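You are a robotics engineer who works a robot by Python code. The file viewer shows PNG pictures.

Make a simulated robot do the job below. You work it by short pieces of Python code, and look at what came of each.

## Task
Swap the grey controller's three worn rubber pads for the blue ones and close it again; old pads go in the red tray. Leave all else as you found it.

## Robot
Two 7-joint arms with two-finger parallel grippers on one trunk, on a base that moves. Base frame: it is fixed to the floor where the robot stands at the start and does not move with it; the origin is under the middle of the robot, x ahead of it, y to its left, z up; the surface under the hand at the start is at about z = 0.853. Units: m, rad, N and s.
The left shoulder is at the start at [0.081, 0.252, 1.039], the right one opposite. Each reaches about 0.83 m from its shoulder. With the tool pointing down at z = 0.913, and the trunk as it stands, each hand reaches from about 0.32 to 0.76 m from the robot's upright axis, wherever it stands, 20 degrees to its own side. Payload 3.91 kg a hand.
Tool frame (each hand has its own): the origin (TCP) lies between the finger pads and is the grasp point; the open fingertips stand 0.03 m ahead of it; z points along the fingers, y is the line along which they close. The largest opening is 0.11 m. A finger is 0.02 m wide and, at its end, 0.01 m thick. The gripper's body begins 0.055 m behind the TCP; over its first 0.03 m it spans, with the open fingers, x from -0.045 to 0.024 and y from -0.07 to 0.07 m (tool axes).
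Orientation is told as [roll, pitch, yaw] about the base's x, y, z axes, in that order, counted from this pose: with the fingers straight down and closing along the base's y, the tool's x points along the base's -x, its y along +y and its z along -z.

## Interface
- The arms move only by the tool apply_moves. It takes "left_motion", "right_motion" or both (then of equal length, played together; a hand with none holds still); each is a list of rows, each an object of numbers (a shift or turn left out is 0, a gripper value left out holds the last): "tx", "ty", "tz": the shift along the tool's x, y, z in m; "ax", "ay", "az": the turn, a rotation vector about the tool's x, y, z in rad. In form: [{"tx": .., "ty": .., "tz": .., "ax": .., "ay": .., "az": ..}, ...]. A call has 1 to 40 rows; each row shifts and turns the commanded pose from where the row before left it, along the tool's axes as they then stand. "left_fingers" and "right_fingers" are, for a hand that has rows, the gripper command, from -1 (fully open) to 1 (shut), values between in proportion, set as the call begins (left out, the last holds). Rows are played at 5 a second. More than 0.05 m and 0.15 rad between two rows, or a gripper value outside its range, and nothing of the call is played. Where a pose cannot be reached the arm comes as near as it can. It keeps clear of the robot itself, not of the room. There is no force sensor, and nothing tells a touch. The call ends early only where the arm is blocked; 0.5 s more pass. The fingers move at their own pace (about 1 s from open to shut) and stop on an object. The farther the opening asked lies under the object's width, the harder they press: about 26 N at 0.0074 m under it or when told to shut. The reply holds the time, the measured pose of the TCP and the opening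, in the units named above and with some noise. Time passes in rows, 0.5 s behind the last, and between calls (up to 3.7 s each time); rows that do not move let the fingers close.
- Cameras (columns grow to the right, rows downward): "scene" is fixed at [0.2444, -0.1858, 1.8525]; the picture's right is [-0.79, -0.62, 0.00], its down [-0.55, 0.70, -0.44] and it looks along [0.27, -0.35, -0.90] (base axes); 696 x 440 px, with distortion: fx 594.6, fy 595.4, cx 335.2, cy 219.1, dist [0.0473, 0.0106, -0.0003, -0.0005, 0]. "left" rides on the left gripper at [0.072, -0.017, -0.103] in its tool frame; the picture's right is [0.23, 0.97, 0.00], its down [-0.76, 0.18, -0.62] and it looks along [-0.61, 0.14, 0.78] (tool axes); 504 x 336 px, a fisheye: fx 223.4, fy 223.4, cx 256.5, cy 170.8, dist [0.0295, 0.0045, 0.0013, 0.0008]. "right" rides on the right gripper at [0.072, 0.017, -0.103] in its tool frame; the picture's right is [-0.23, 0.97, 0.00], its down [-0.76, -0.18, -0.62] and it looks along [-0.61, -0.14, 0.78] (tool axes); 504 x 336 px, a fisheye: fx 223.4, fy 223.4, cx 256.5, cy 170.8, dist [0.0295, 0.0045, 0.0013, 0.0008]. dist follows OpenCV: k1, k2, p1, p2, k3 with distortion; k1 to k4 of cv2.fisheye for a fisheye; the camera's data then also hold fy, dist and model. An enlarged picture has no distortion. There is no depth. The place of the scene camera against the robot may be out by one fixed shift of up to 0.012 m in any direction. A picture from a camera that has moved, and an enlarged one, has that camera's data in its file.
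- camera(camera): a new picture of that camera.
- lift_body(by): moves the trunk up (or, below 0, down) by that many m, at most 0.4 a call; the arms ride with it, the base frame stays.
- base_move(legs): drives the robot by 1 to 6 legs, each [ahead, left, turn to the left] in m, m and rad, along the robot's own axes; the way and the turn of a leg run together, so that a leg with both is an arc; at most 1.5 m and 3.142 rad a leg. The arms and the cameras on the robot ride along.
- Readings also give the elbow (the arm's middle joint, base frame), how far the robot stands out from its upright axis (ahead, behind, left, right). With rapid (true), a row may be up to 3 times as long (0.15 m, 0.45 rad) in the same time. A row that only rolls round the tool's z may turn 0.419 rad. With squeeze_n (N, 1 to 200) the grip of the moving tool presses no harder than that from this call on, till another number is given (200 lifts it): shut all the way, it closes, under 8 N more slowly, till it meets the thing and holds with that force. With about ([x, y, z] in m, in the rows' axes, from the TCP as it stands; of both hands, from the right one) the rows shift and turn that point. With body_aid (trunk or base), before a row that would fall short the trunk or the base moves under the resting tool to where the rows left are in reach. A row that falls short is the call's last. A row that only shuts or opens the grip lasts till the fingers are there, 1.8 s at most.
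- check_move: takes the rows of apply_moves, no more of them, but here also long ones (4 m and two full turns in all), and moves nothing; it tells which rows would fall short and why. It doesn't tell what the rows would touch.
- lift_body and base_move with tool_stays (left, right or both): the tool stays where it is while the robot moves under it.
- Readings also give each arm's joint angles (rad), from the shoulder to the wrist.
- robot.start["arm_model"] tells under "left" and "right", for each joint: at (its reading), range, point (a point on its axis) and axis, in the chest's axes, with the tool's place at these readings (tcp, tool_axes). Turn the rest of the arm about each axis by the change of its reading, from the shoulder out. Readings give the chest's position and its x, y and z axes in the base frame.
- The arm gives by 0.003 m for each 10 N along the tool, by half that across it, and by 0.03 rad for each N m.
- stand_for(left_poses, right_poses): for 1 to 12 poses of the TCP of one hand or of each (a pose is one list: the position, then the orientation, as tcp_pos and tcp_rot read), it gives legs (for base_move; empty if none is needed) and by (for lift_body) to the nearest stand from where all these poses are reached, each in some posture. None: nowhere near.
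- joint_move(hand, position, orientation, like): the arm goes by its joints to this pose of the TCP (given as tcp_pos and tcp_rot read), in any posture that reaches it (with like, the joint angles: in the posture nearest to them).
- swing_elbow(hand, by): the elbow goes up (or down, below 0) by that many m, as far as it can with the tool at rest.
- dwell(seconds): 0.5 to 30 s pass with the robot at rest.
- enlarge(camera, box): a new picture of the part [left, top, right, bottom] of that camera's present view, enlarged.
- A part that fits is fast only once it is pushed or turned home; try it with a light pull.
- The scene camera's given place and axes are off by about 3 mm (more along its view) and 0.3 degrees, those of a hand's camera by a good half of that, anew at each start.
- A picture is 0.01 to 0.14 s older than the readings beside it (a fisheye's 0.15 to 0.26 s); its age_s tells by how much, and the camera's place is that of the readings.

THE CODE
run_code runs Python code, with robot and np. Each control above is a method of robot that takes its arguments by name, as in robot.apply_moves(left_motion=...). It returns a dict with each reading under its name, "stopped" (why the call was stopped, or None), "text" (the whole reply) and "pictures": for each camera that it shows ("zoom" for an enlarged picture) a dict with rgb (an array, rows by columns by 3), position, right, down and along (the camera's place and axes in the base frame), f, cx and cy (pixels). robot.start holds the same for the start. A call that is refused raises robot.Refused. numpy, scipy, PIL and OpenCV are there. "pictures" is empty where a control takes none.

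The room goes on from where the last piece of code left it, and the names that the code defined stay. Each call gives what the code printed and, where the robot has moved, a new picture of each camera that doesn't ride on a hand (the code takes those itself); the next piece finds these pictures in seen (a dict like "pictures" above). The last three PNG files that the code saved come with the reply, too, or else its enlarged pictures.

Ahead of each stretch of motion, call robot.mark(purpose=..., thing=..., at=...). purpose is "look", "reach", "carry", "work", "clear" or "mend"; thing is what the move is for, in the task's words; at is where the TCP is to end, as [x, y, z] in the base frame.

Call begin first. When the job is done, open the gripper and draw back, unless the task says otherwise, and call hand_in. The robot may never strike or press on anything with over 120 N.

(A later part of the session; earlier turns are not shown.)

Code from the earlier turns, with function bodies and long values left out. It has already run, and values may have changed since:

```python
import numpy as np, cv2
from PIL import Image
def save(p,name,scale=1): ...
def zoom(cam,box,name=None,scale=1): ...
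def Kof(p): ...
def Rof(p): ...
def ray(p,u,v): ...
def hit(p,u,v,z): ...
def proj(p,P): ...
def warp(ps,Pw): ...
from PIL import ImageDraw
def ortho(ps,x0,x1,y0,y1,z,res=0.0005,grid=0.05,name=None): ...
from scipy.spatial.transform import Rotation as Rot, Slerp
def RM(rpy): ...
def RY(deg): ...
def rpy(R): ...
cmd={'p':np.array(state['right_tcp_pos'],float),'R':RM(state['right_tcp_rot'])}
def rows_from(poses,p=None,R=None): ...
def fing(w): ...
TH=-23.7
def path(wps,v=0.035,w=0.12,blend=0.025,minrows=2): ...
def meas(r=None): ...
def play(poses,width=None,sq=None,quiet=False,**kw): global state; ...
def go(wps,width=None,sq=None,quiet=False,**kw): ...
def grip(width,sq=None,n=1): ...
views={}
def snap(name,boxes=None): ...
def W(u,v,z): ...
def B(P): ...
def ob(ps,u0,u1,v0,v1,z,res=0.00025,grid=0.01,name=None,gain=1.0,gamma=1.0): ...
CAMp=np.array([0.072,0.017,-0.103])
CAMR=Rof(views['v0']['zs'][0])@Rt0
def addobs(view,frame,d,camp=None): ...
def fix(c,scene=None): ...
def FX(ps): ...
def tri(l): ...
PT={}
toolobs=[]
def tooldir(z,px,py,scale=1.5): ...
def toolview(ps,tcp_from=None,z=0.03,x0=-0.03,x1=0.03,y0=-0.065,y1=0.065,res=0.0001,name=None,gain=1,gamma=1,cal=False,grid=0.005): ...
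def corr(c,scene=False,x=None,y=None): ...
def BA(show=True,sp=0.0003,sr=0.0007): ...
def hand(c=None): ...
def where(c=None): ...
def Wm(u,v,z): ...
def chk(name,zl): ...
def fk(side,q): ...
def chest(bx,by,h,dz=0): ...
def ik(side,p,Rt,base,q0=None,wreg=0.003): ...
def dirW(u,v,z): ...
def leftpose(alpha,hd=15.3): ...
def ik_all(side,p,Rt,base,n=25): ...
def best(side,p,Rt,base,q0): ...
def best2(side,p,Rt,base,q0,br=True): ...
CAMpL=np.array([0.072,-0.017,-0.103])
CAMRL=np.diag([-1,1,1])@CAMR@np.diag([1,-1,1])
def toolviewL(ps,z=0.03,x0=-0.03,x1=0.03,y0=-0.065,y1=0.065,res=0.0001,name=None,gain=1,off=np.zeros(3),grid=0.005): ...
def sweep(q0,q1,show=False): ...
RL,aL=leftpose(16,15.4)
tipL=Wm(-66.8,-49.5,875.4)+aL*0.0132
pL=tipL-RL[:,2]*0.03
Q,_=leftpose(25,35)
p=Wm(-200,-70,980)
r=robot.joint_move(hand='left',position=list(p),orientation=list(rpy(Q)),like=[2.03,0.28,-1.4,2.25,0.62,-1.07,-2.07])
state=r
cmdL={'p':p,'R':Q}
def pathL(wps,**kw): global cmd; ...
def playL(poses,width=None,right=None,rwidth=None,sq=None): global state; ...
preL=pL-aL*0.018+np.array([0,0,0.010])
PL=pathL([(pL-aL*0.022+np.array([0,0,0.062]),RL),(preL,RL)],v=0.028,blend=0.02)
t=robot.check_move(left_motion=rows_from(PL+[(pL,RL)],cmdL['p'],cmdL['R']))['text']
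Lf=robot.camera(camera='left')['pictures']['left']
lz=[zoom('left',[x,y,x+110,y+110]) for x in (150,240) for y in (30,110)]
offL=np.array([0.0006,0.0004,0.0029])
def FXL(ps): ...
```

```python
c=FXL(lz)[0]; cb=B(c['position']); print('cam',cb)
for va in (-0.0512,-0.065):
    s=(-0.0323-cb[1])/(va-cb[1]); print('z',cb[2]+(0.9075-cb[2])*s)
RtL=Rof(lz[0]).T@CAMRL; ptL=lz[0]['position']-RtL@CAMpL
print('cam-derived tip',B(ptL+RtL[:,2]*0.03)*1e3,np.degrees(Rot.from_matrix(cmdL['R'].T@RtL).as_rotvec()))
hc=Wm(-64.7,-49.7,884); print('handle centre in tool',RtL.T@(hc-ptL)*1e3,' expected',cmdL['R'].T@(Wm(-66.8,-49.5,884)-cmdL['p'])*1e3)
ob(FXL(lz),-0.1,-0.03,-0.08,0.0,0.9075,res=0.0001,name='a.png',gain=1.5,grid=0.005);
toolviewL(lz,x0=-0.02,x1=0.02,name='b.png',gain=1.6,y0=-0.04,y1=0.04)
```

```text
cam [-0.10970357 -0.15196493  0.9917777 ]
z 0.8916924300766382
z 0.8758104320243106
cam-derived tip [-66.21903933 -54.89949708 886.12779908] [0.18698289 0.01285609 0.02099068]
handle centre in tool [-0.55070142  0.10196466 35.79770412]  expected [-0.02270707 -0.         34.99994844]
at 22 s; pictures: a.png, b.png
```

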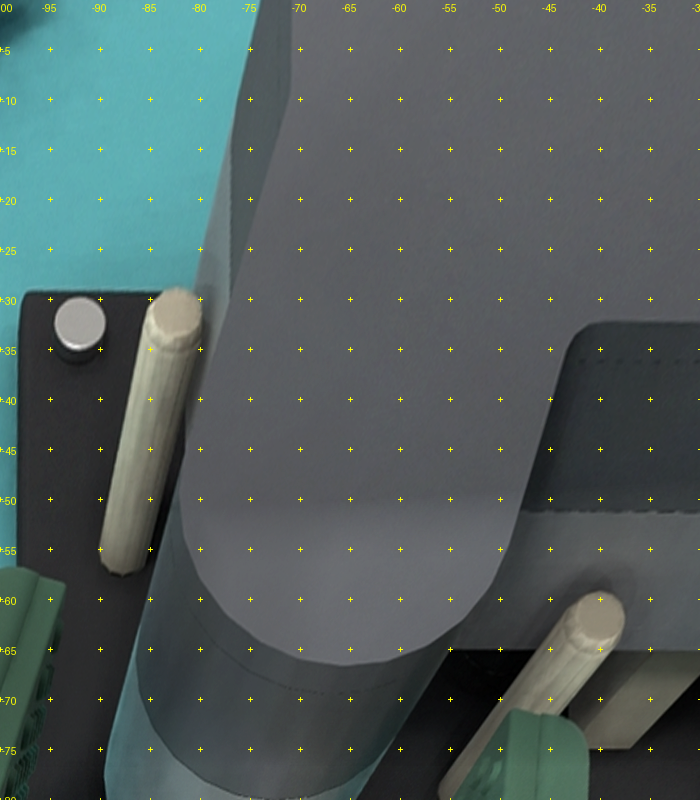

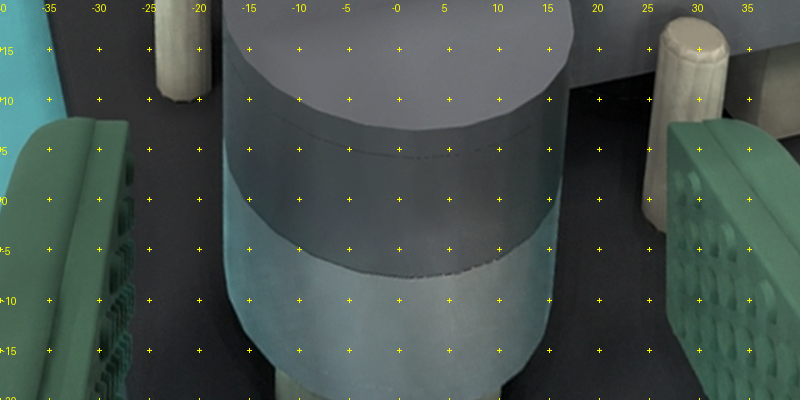

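```python
ims=[toolview(views[n]['zs'],x0=-0.018,x1=0.013,gain=1.8,y0=-0.05,y1=0.05,res=0.00008) for n in ('v1','v2','v8')]
save(np.vstack(ims),'a.png')
ims=[]
for k in range(3):
    z=zoom('left',[[190,235,280][k]-3,105,[190,235,280][k]+50,158]); ims.append(z['rgb'])
save(np.hstack([ims[0],ims[2]]),'b.png')
```

```text
at 22 s; pictures: a.png, b.png
```

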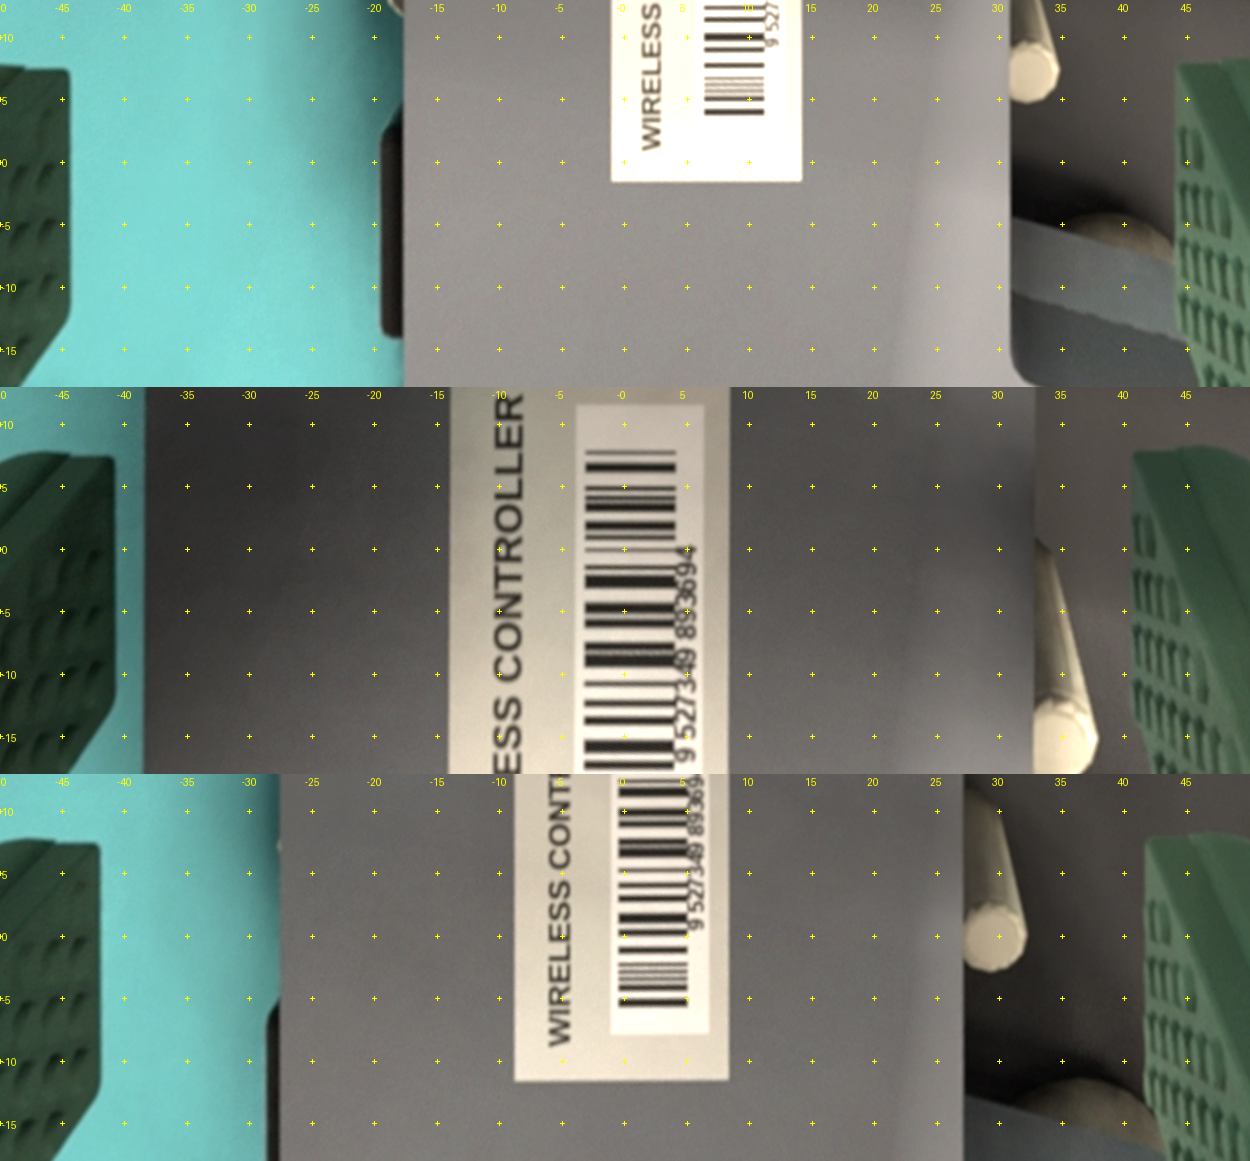

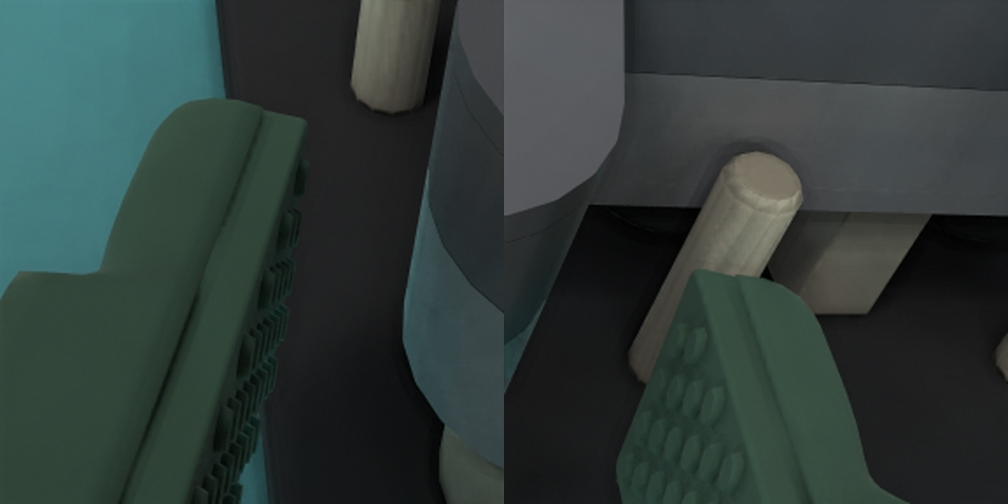

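```python
toolobs.clear()
for (x,y,sx,sy,w) in ((7.4,-57.1,1,-1,110),(-12.6,-57.1,-1,-1,110),(7.9,56.9,1,1,110),(7.45,-44.35,1,-1,85),(-12.6,-44.37,-1,-1,85),(7.9,44.1,1,1,85),(7.45,-40.75,1,-1,78),(7.9,40.6,1,1,78)):
    d=CAMR@(np.array([x*1e-3,y*1e-3,0.03])-CAMp); toolobs.append((sx,sy,(w+1.6)*1e-3,d/np.linalg.norm(d)))
BA(show=['Ah1','Bh1','lab','k1','q1','r1a','Sh1','pl','peg','scr'],sp=0.0005,sr=0.0012)
offL=np.array([0.0017,0.0002,0.001])
print()
c=FXL(lz)[0]; cb=B(c['position']); print('cam',cb)
ztop=PT['lab1'][2]
ob(FXL(lz),-0.11,0.03,-0.09,0.05,ztop,res=0.00015,name='a.png',gain=1.5);
```

```text
hand [ 0.66 -0.38  2.67 -1.28  0.17 -3.01] +- [0.26 0.26 0.25 1.61 1.57 1.3 ] 
scene [  7.01  -1.01 -12.71   1.08   1.27  -0.12] tip half 0.0098 rms mm 0.06875895055869868
v0 [ 0.38  0.15 -0.05  0.4   0.07  2.44]
v1 [-0.41 -0.15  0.1   0.13 -0.04 -2.09]
Ah1 [-221.7    4.2  854.9]; Bh1 [ 59.2 139.5 854.9]; Sh1 [-137.5   72.1  862.9]; k1 [ 50.2 186.4 860.8]; lab1 [-22.1   9.3 907.9]; lab2 [ 22.1   9.3 907.9]; lab3 [ 22.1 -10.8 907.9]; lab4 [-22.1 -10.6 907.9]; peg1 [-22.2 -37.5 884.4]; peg2 [ 21.9 -37.7 884.4]; pegL [-76.8   1.4 884.1]; plFL [-92.7  44.2 856.2]; plNL [-92.9 -77.1 856.2]; q1 [-196.2   70.   860.8]; r1a [-103.4  174.6  882.9]; scrL [-83.8  35.3 860.6]; 
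cam [-0.11029477 -0.15338308  0.99335878]
at 22 s; pictures: a.png
```

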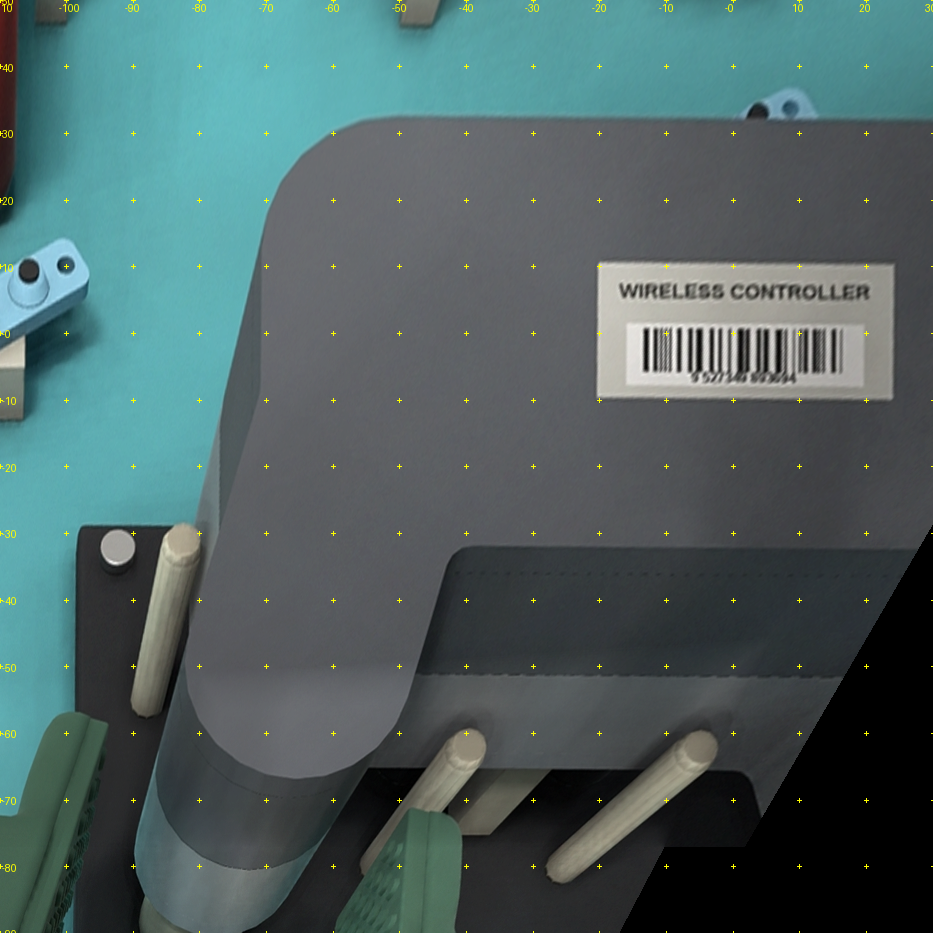

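```python
ph,Rh=hand(); cmd['p']=(ph+meas()[0])/2; cmd['R']=Rh
tipL=Wm(-66.8,-49.5,874.8)+aL*0.0132; pL=tipL-RL[:,2]*0.03
PR=path([(Wm(-1.3,0.2,945),RY(TH+89.8)),(Wm(-1.3,0.2,926),RY(TH+89.8))],v=0.012)
n=len(PR); s=np.array([np.linalg.norm(p_-cmd['p']) for p_,_ in PR]); s/=s[-1]
PL=[(cmdL['p']+(pL-cmdL['p'])*k,RL) for k in s]
print(robot.check_move(left_motion=rows_from(PL,cmdL['p'],cmdL['R']),right_motion=rows_from(PR))['text'])
robot.mark(purpose='reach',thing="grey controller's front shell (left hand) and back shell (right hand)",at=list(pL))
r=playL(PL,right=PR); print(r['right_joint angles'],r['right_elbow'])
v=snap('v9'); where(v['full'])
toolview(v['zs'],z=0.018,x0=-0.05,x1=0.06,y0=-0.06,y1=0.06,name='a.png',cal=True,gain=1.5,res=0.00015);
zoom('left',[200,70,310,180],'b.png',1.8);
lz=[zoom('left',[x,y,x+110,y+110]) for x in (150,240) for y in (30,110)]
toolviewL(lz,x0=-0.02,x1=0.05,name='c.png',gain=1.6,y0=-0.04,y1=0.04,off=offL,z=0.02)
```

```text
every row is in reach
t 23.2 L tip [-61.3 -38.  874.5] cmd tip [-63.3 -36.8 874.8] rot err [ 0.23 -0.2   0.05] w 0.0517 [1.824, -0.26, -1.745, 1.915, -0.044, -1.496, -1.623] elbow [-0.425 -0.216  0.939]
[1.822, 1.276, -0.941, 2.265, 1.705, -1.869, -0.143] [0.1388, -0.7075, 1.0208]
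cam-tcp bench [ -1.3   2.2 925.5] tip [ -1.3   2.1 895.5] yaw 89.89 | cmd [ -1.3   0.2 926. ] | read [ -1.6   0.7 925.2] | rot err tool deg [-0.18 -0.01 -0.09]
at 23 s; pictures: scene, a.png, b.png, c.png
```

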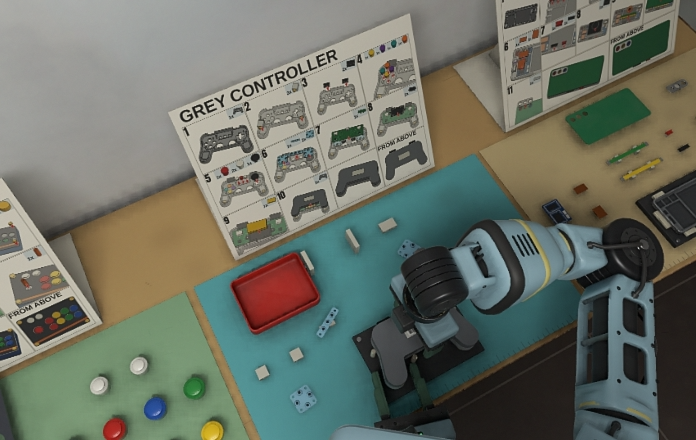

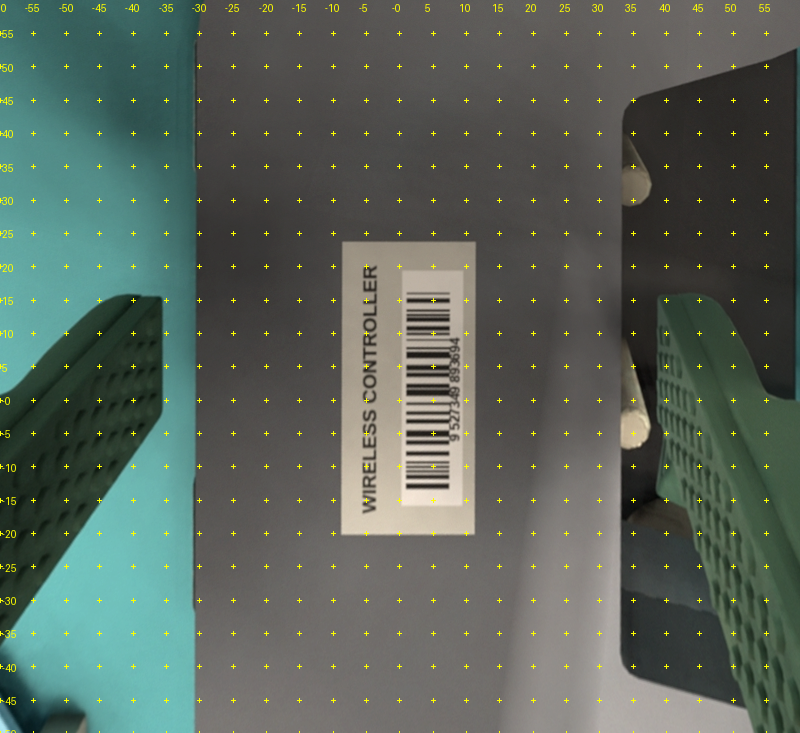

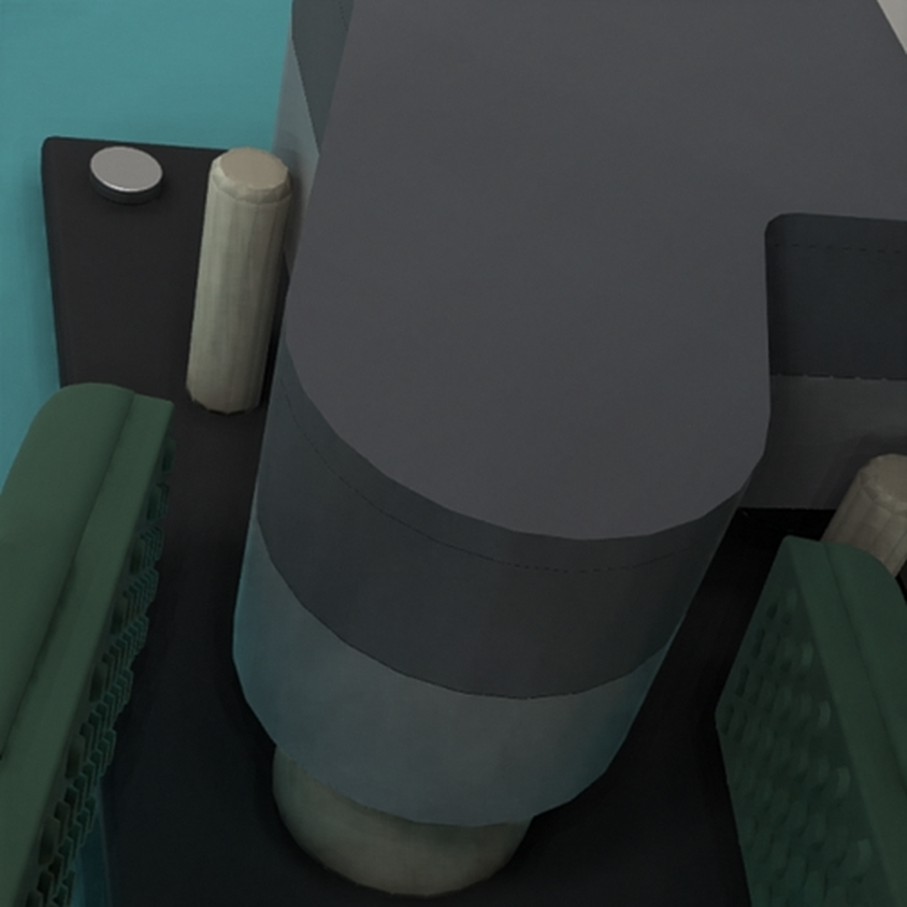

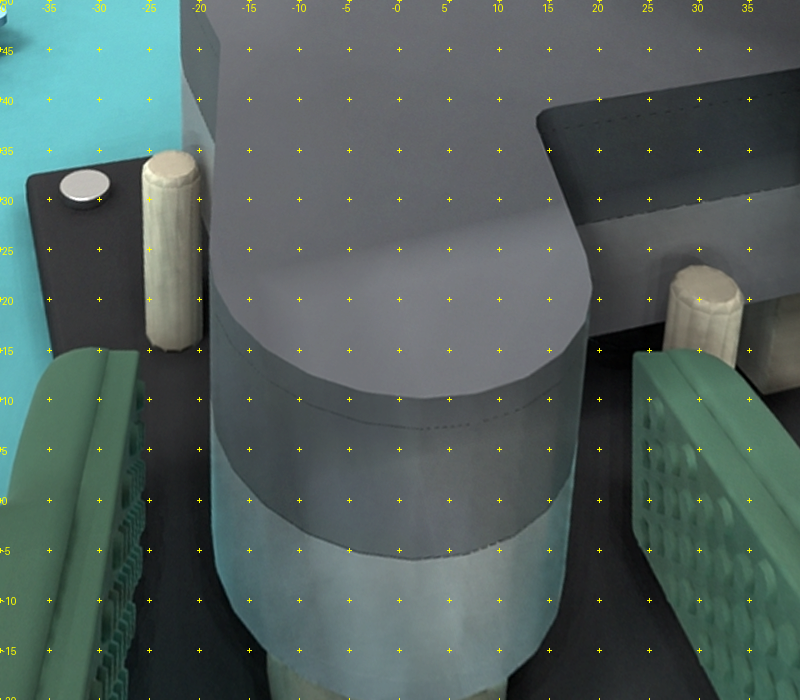

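```python
pl=cmdL['p']+RL@np.array([0,-0.0016,0]); pr=cmd['p']+cmd['R']@np.array([0.001,0.0013,0])
r=playL([(pl,RL)]*3,width=0.0,right=[(pr,cmd['R'])]*3,rwidth=0.0); print(r['right_grip_width'])
v=snap('v10'); where(v['full'])
toolview(v['zs'],z=0.018,x0=-0.05,x1=0.06,y0=-0.06,y1=0.06,name='a.png',cal=True,gain=1.5,res=0.00015);
zoom('left',[200,70,310,180],'b.png',1.8);
def lsnap(name):
    views[name]=dict(zs=[zoom('left',[x,y,x+100,y+100]) for x in (190,270,340) for y in (10,90)],full=robot.camera(camera='left')['pictures']['left']); return views[name]
lsnap('l1');
```

```text
t 24.5 L tip [-63.5 -35.7 874. ] cmd tip [-64.8 -36.3 874.8] rot err [-0.18 -0.2   0.  ] w 0.0335 [1.824, -0.253, -1.745, 1.918, -0.042, -1.491, -1.621] elbow [-0.425 -0.217  0.938]
0.0631
cam-tcp bench [ -0.9  -0.7 925.4] tip [ -1.   -0.8 895.4] yaw 90.0 | cmd [ -0.3  -1.1 926. ] | read [  0.7  -1.2 925.6] | rot err tool deg [-0.23 -0.05 -0.2 ]
at 25 s; pictures: scene, a.png, b.png
```

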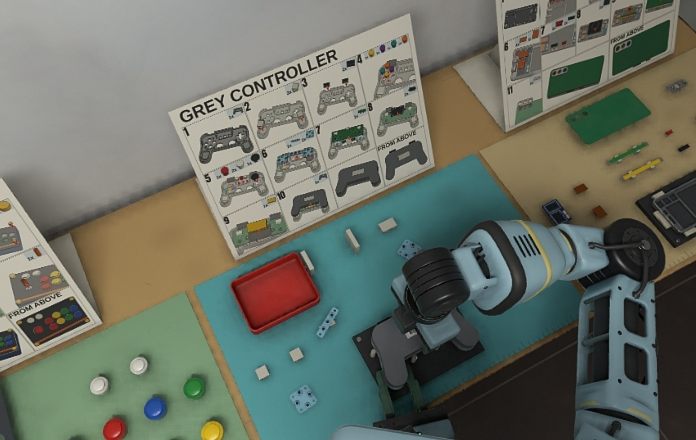

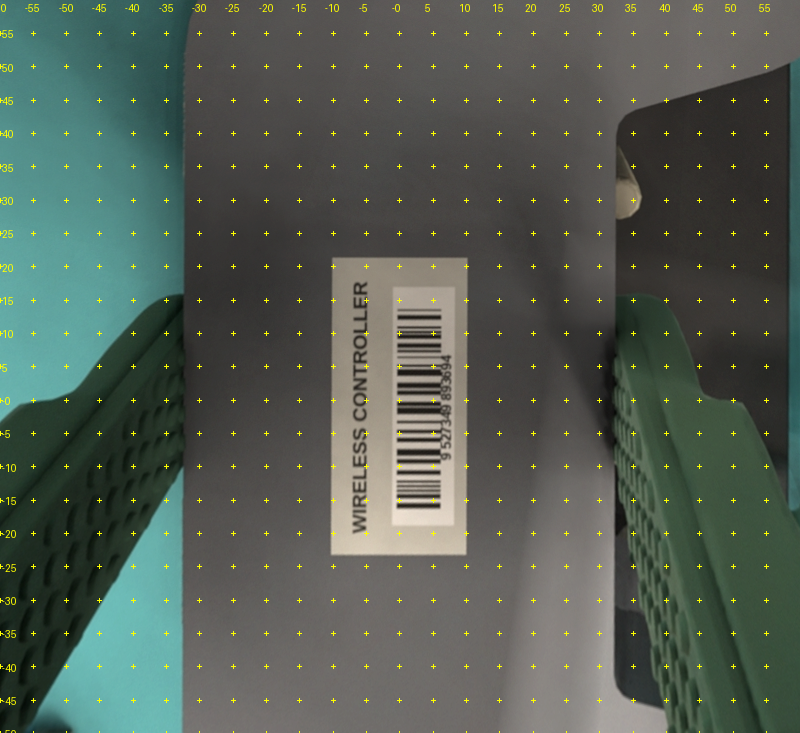

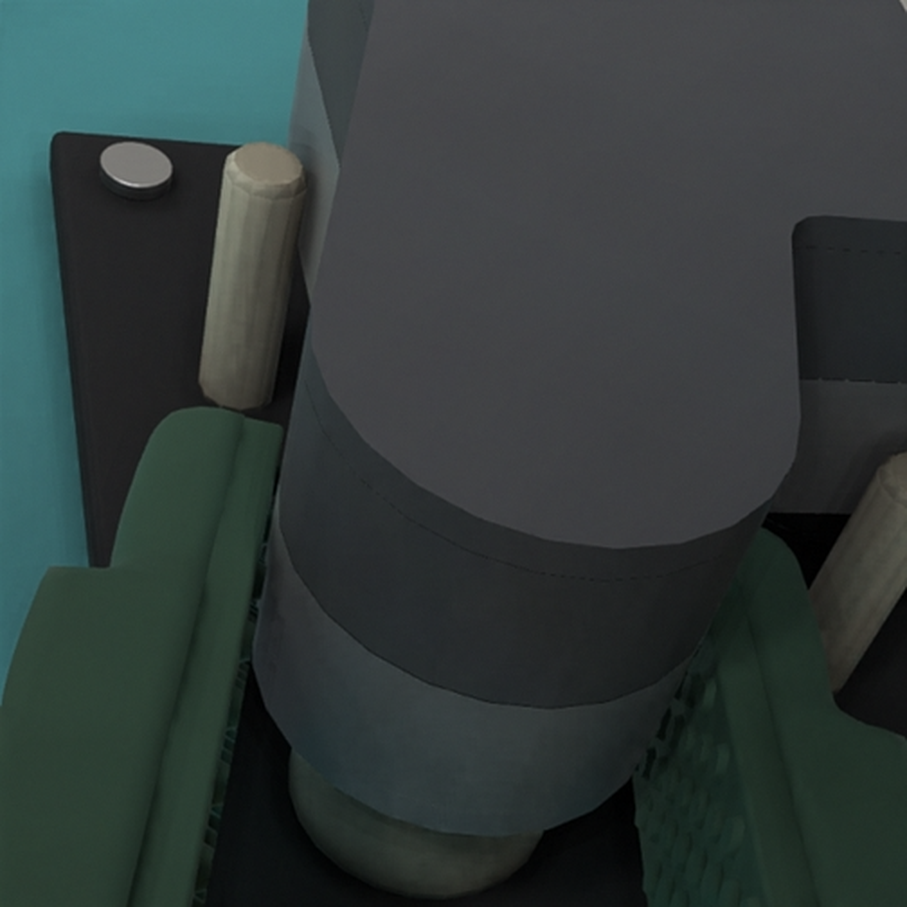

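```python
GS=dict(p=cmd['p'].copy(),R=cmd['R'].copy())
up=np.array([0,0,0.001])
robot.mark(purpose='work',thing="pull the back shell off the grey controller",at=list(GS['p']+10*up))
r=play([(GS['p']+d*up,GS['R']) for d in (2,4,6,8,10)])
def lstat(r=None):
    r=r or state; pl=np.array(r['left_tcp_pos']); Rl=RM(r['left_tcp_rot'])
    print('L tip',np.round(B(pl+Rl[:,2]*0.03)*1e3,1),'rot err',np.round(np.degrees(Rot.from_matrix(cmdL['R'].T@Rl).as_rotvec()),2),'w',r['left_grip_width'])
lstat(); where()
save(robot.camera(camera='left')['pictures']['left'],'a.png',2)
zoom('left',[220,50,430,190],'b.png',2);
```

```text
t 26.0 n 5 tcp [ 0.3145 -0.4768  0.9301] rot deg [-0.4   0.11 66.12] err mm [-1.61  0.48 -5.9 ] w 0.0631 q [1.833, 1.276, -0.93, 2.276, 1.714, -1.883, -0.129]
L tip [-63.6 -36.3 878.1] rot err [-0.3   0.66 -0.41] w 0.0335
cam-tcp bench [ -2.1  -0.5 930.5] tip [ -2.1  -0.3 900.5] yaw 89.86 | cmd [ -0.3  -1.1 936. ] | read [ -0.1  -2.8 930.1] | rot err tool deg [ 0.36 -0.02 -0.06]
at 26 s; pictures: scene, a.png, b.png
```

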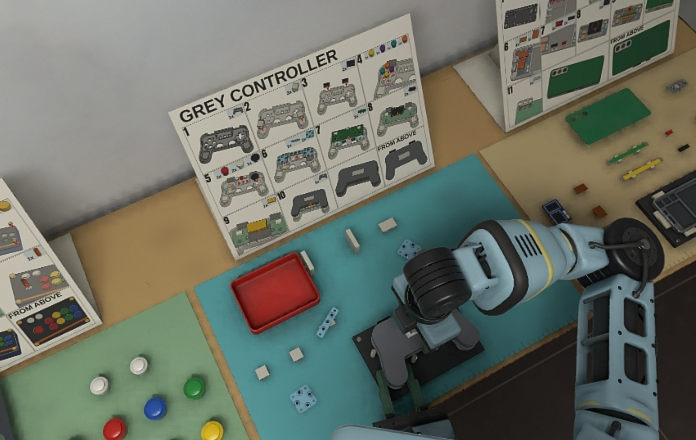

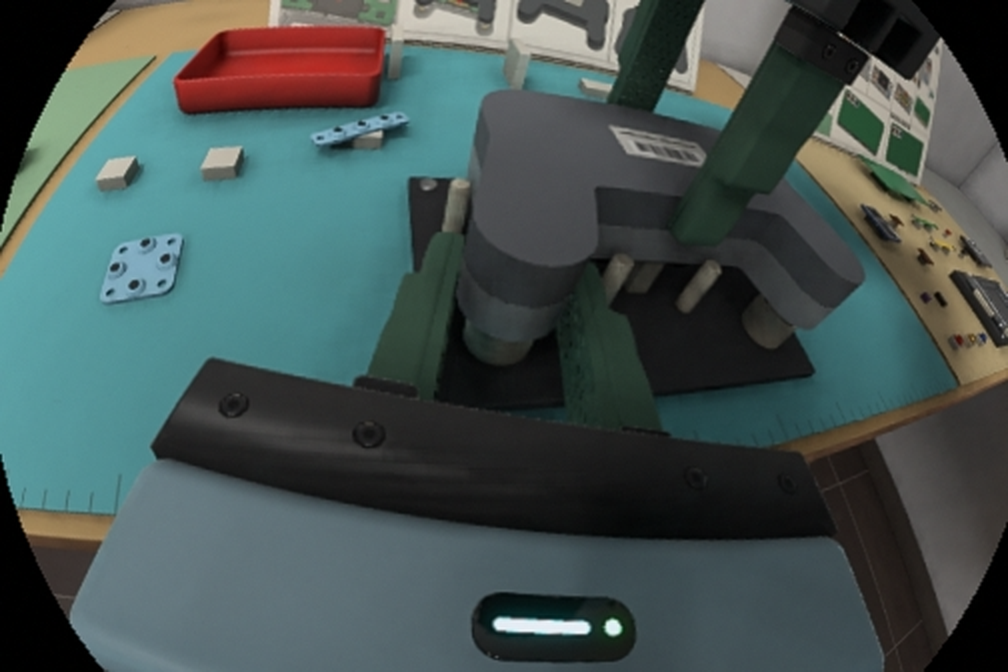

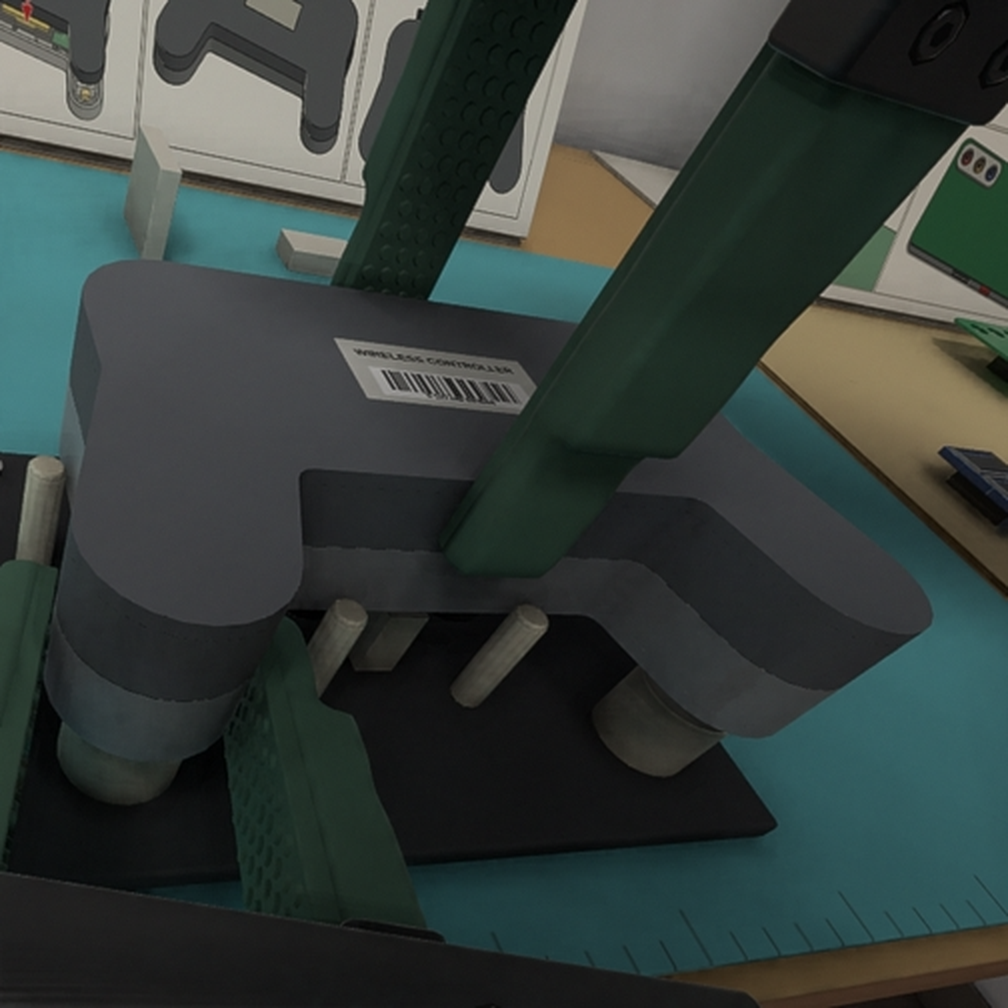

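```python
def wallview(ps,v,u0,u1,z0,z1,res=0.0001,name=None,gain=1,grid=0.005):
    U,Z=np.meshgrid(u0+np.arange(int(round((u1-u0)/res)))*res,z1-np.arange(int(round((z1-z0)/res)))*res)
    a=np.clip(warp(ps,W(U,v+0*U,Z))*float(gain),0,255).astype(np.uint8); im=Image.fromarray(a); d=ImageDraw.Draw(im)
    for x in np.arange(np.ceil(z0/grid)*grid,z1,grid):
        vv=(z1-x)/res; d.text((2,vv-5),f'{x*1e3:.0f}',fill=(255,255,0))
        for y in np.arange(np.ceil(u0/grid)*grid,u1,grid):
            u=(y-u0)/res; d.line([u-2,vv,u+2,vv],fill=(255,255,0)); d.line([u,vv-2,u,vv+2],fill=(255,255,0))
    for y in np.arange(np.ceil(u0/grid)*grid,u1,grid): d.text(((y-u0)/res-8,2),f'{y*1e3:.0f}',fill=(255,255,0))
    if name: im.save(name)
    return np.array(im)
zz=[zoom('left',[310,85,375,150])]
save(zz[0],'a.png',2)
wallview(FXL(zz),-0.033,-0.035,0.035,0.875,0.925,res=0.00007,name='b.png',gain=2.2);
```

```text
at 26 s; pictures: a.png, b.png
```

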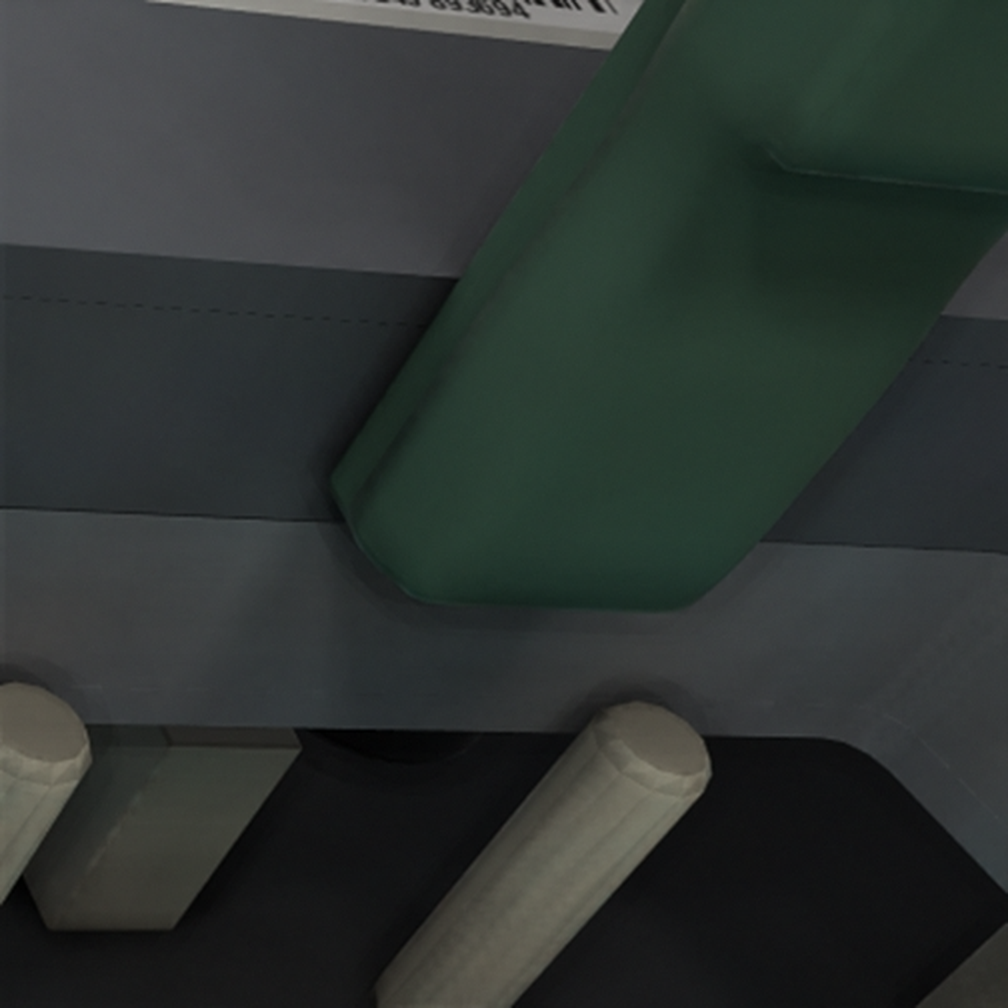

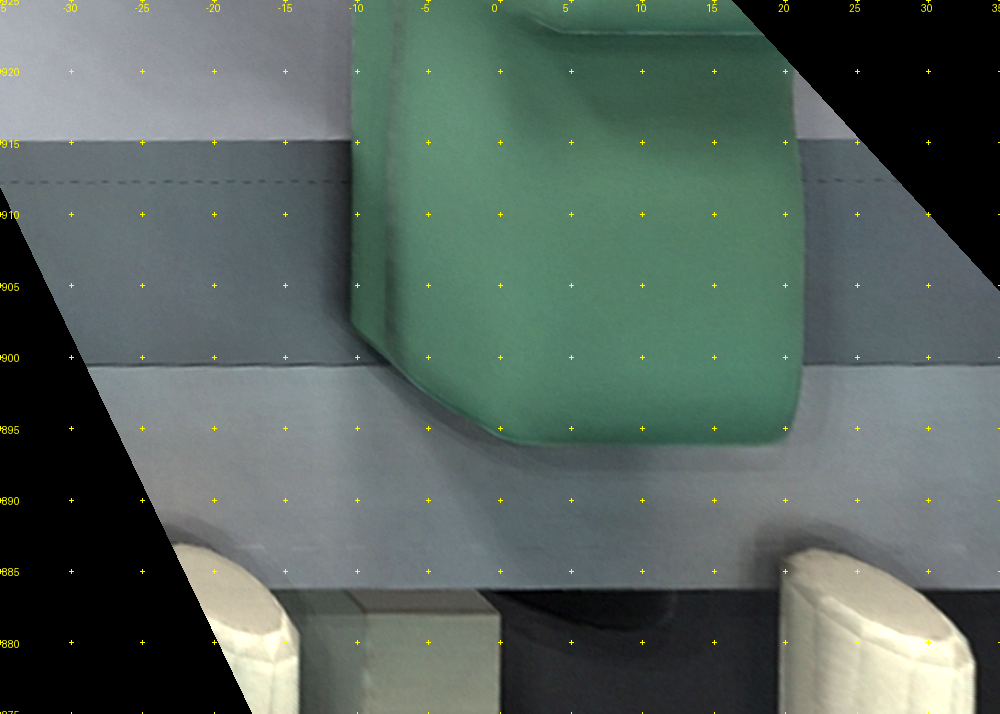

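```python
HL=dict(p=cmdL['p'].copy(),R=cmdL['R'].copy())
r=playL([(HL['p']-d*up,HL['R']) for d in (1.3,2.6,3.9,5.2,6.5)])
where(); print(r['right_grip_width'])
zoom('left',[220,50,430,190],'b.png',2);
```

```text
t 27.3 L tip [-63.7 -36.4 874.5] cmd tip [-64.8 -36.3 868.3] rot err [-0.32  0.43  0.25] w 0.0335 [1.824, -0.25, -1.751, 1.916, -0.056, -1.48, -1.62] elbow [-0.428 -0.215  0.936]
cam-tcp bench [  0.6  -1.4 935. ] tip [  0.5  -1.4 905. ] yaw 89.73 | cmd [ -0.3  -1.1 936. ] | read [ -0.9  -2.4 935.4] | rot err tool deg [ 0.02 -0.11  0.07]
0.0631
at 27 s; pictures: scene, b.png
```

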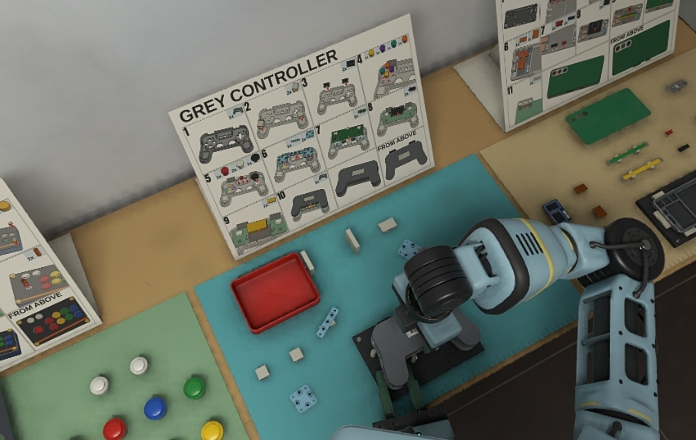

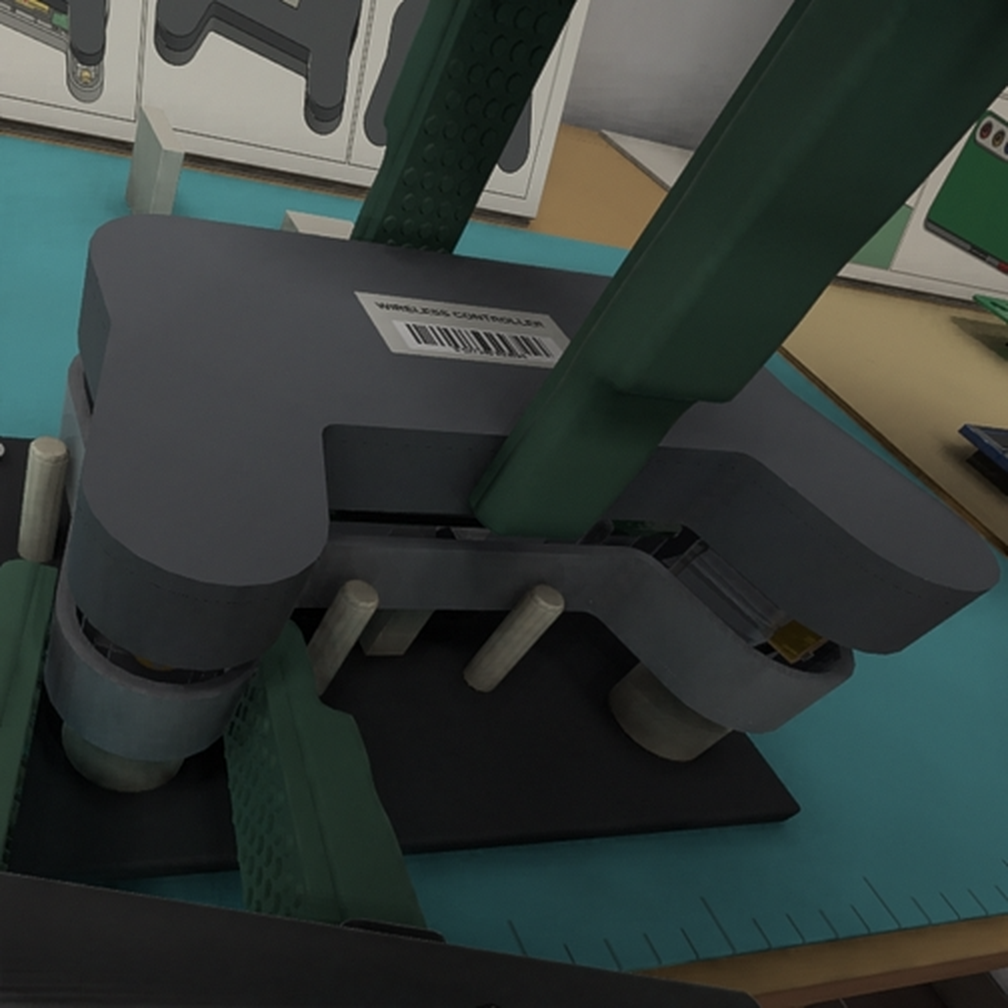

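```python
PK=Wm(195,15,887)
PR=path([(GS['p']+42*up,GS['R']),(PK+np.array([0,0,0.075]),GS['R']),(PK+8*up,GS['R'])],v=0.032,blend=0.022)
PL=[(HL['p']-max(0.7,6.5-2*(i+1))*up,HL['R']) for i in range(len(PR))]
t=robot.check_move(left_motion=rows_from(PL,cmdL['p'],cmdL['R']),right_motion=rows_from(PR))['text']; print(t)
for p_,_ in PR: print(np.round(B(p_)*1e3),end=' ')
if t.startswith('every'):
    robot.mark(purpose='carry',thing="back shell, to the free mat",at=list(PK))
    r=playL(PL,right=PR); print(r['right_joint angles'],r['right_elbow'],r['right_grip_width']); where()
    zoom('scene',[350,295,480,405],'a.png',1.8)
    zoom('left',[220,50,430,190],'b.png',2);
    save(robot.camera(camera='right')['pictures']['right'],'c.png',2)
```

```text
every row is in reach
[ -0.  -1. 948.] [  5.  -1. 965.] [ 32.   2. 967.] [ 60.   4. 966.] [ 89.   6. 965.] [118.   9. 964.] [147.  11. 963.] [176.  13. 962.] [193.  15. 950.] [195.  15. 923.] [195.  15. 904.] [195.  15. 895.] t 30.3 L tip [-63.2 -36.4 875.6] cmd tip [-64.8 -36.3 874.1] rot err [-0.48 -0.2   0.29] w 0.0335 [1.829, -0.248, -1.744, 1.923, -0.04, -1.48, -1.627] elbow [-0.43  -0.21   0.936]
[1.773, 1.895, -1.14, 2.15, 1.71, -1.562, -0.841] [-0.049, -0.7297, 1.0825] 0.0631
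cam-tcp bench [195.1  14.3 896.2] tip [195.   14.3 866.2] yaw 89.81 | cmd [195.  15. 895.] | read [194.2  14.1 895. ] | rot err tool deg [-0.   -0.14 -0.01]
at 30 s; pictures: scene, a.png, b.png, c.png
```

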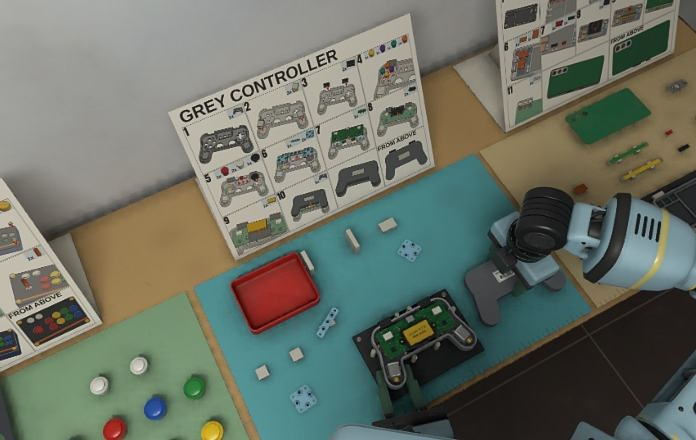

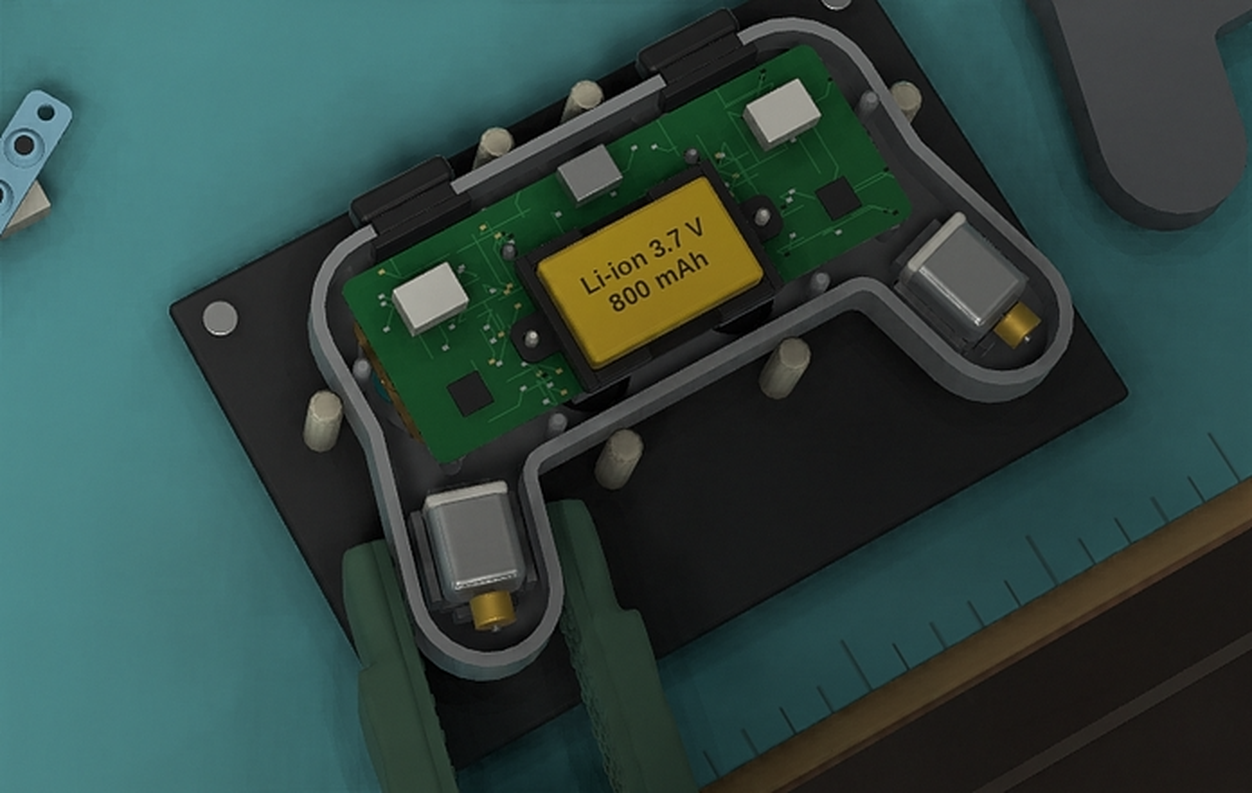

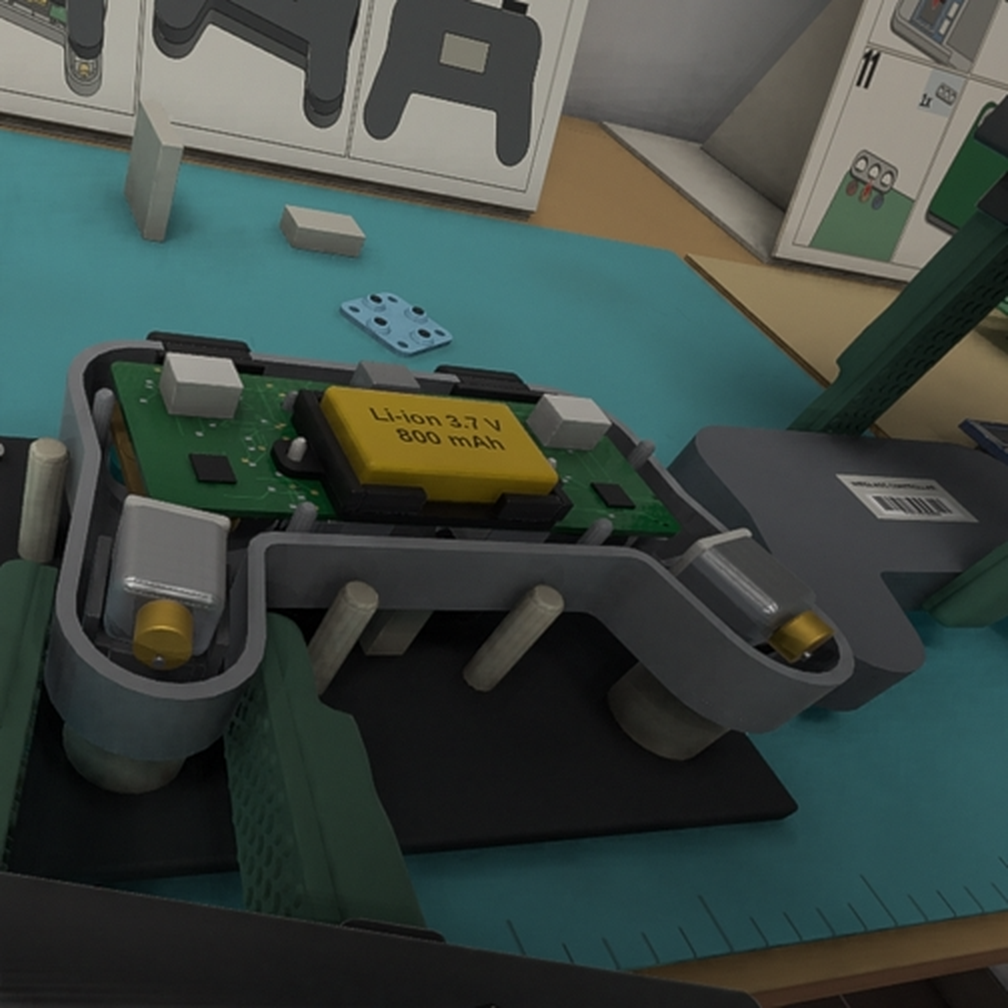

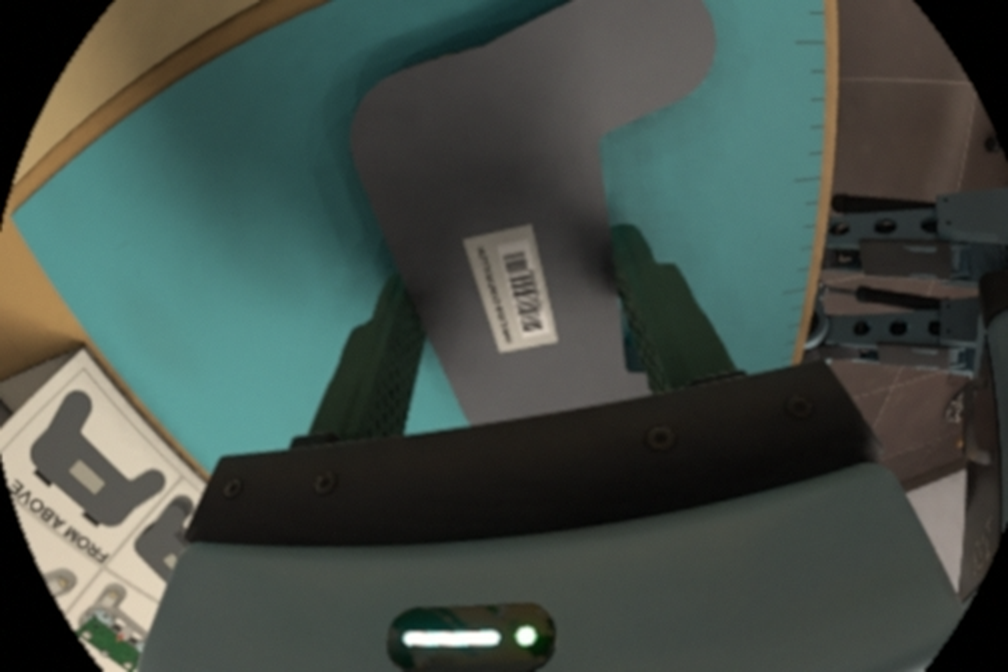

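```python
def ssnap(name,xs=(355,390),ys=(280,330)):
    views[name]=dict(zs=[zoom('scene',[x,y,x+116,y+73]) for x in xs for y in ys],scene=True); return views[name]
def lsnap(name):
    views[name]=dict(zs=[zoom('left',[x,y,x+84,y+56]) for x in (225,290,350) for y in (50,90,130)],full=robot.camera(camera='left')['pictures']['left']); return views[name]
ssnap('s2'); lsnap('l2')
print([round(z['f']) for z in views['l2']['zs']])
ob(FX(views['s2']['zs']),-0.09,0.09,-0.07,0.05,0.895,res=0.00013,name='a.png',gain=1.5,grid=0.01);
ob(FXL(views['l2']['zs']),-0.09,0.09,-0.07,0.05,0.895,res=0.00013,name='b.png',gain=1.7,grid=0.01);
zoom('left',[270,85,365,148],'c.png',2.5);
```

```text
[1203, 1269, 1308, 1043, 1120, 1172, 763, 845, 903]
at 30 s; pictures: a.png, b.png, c.png
```

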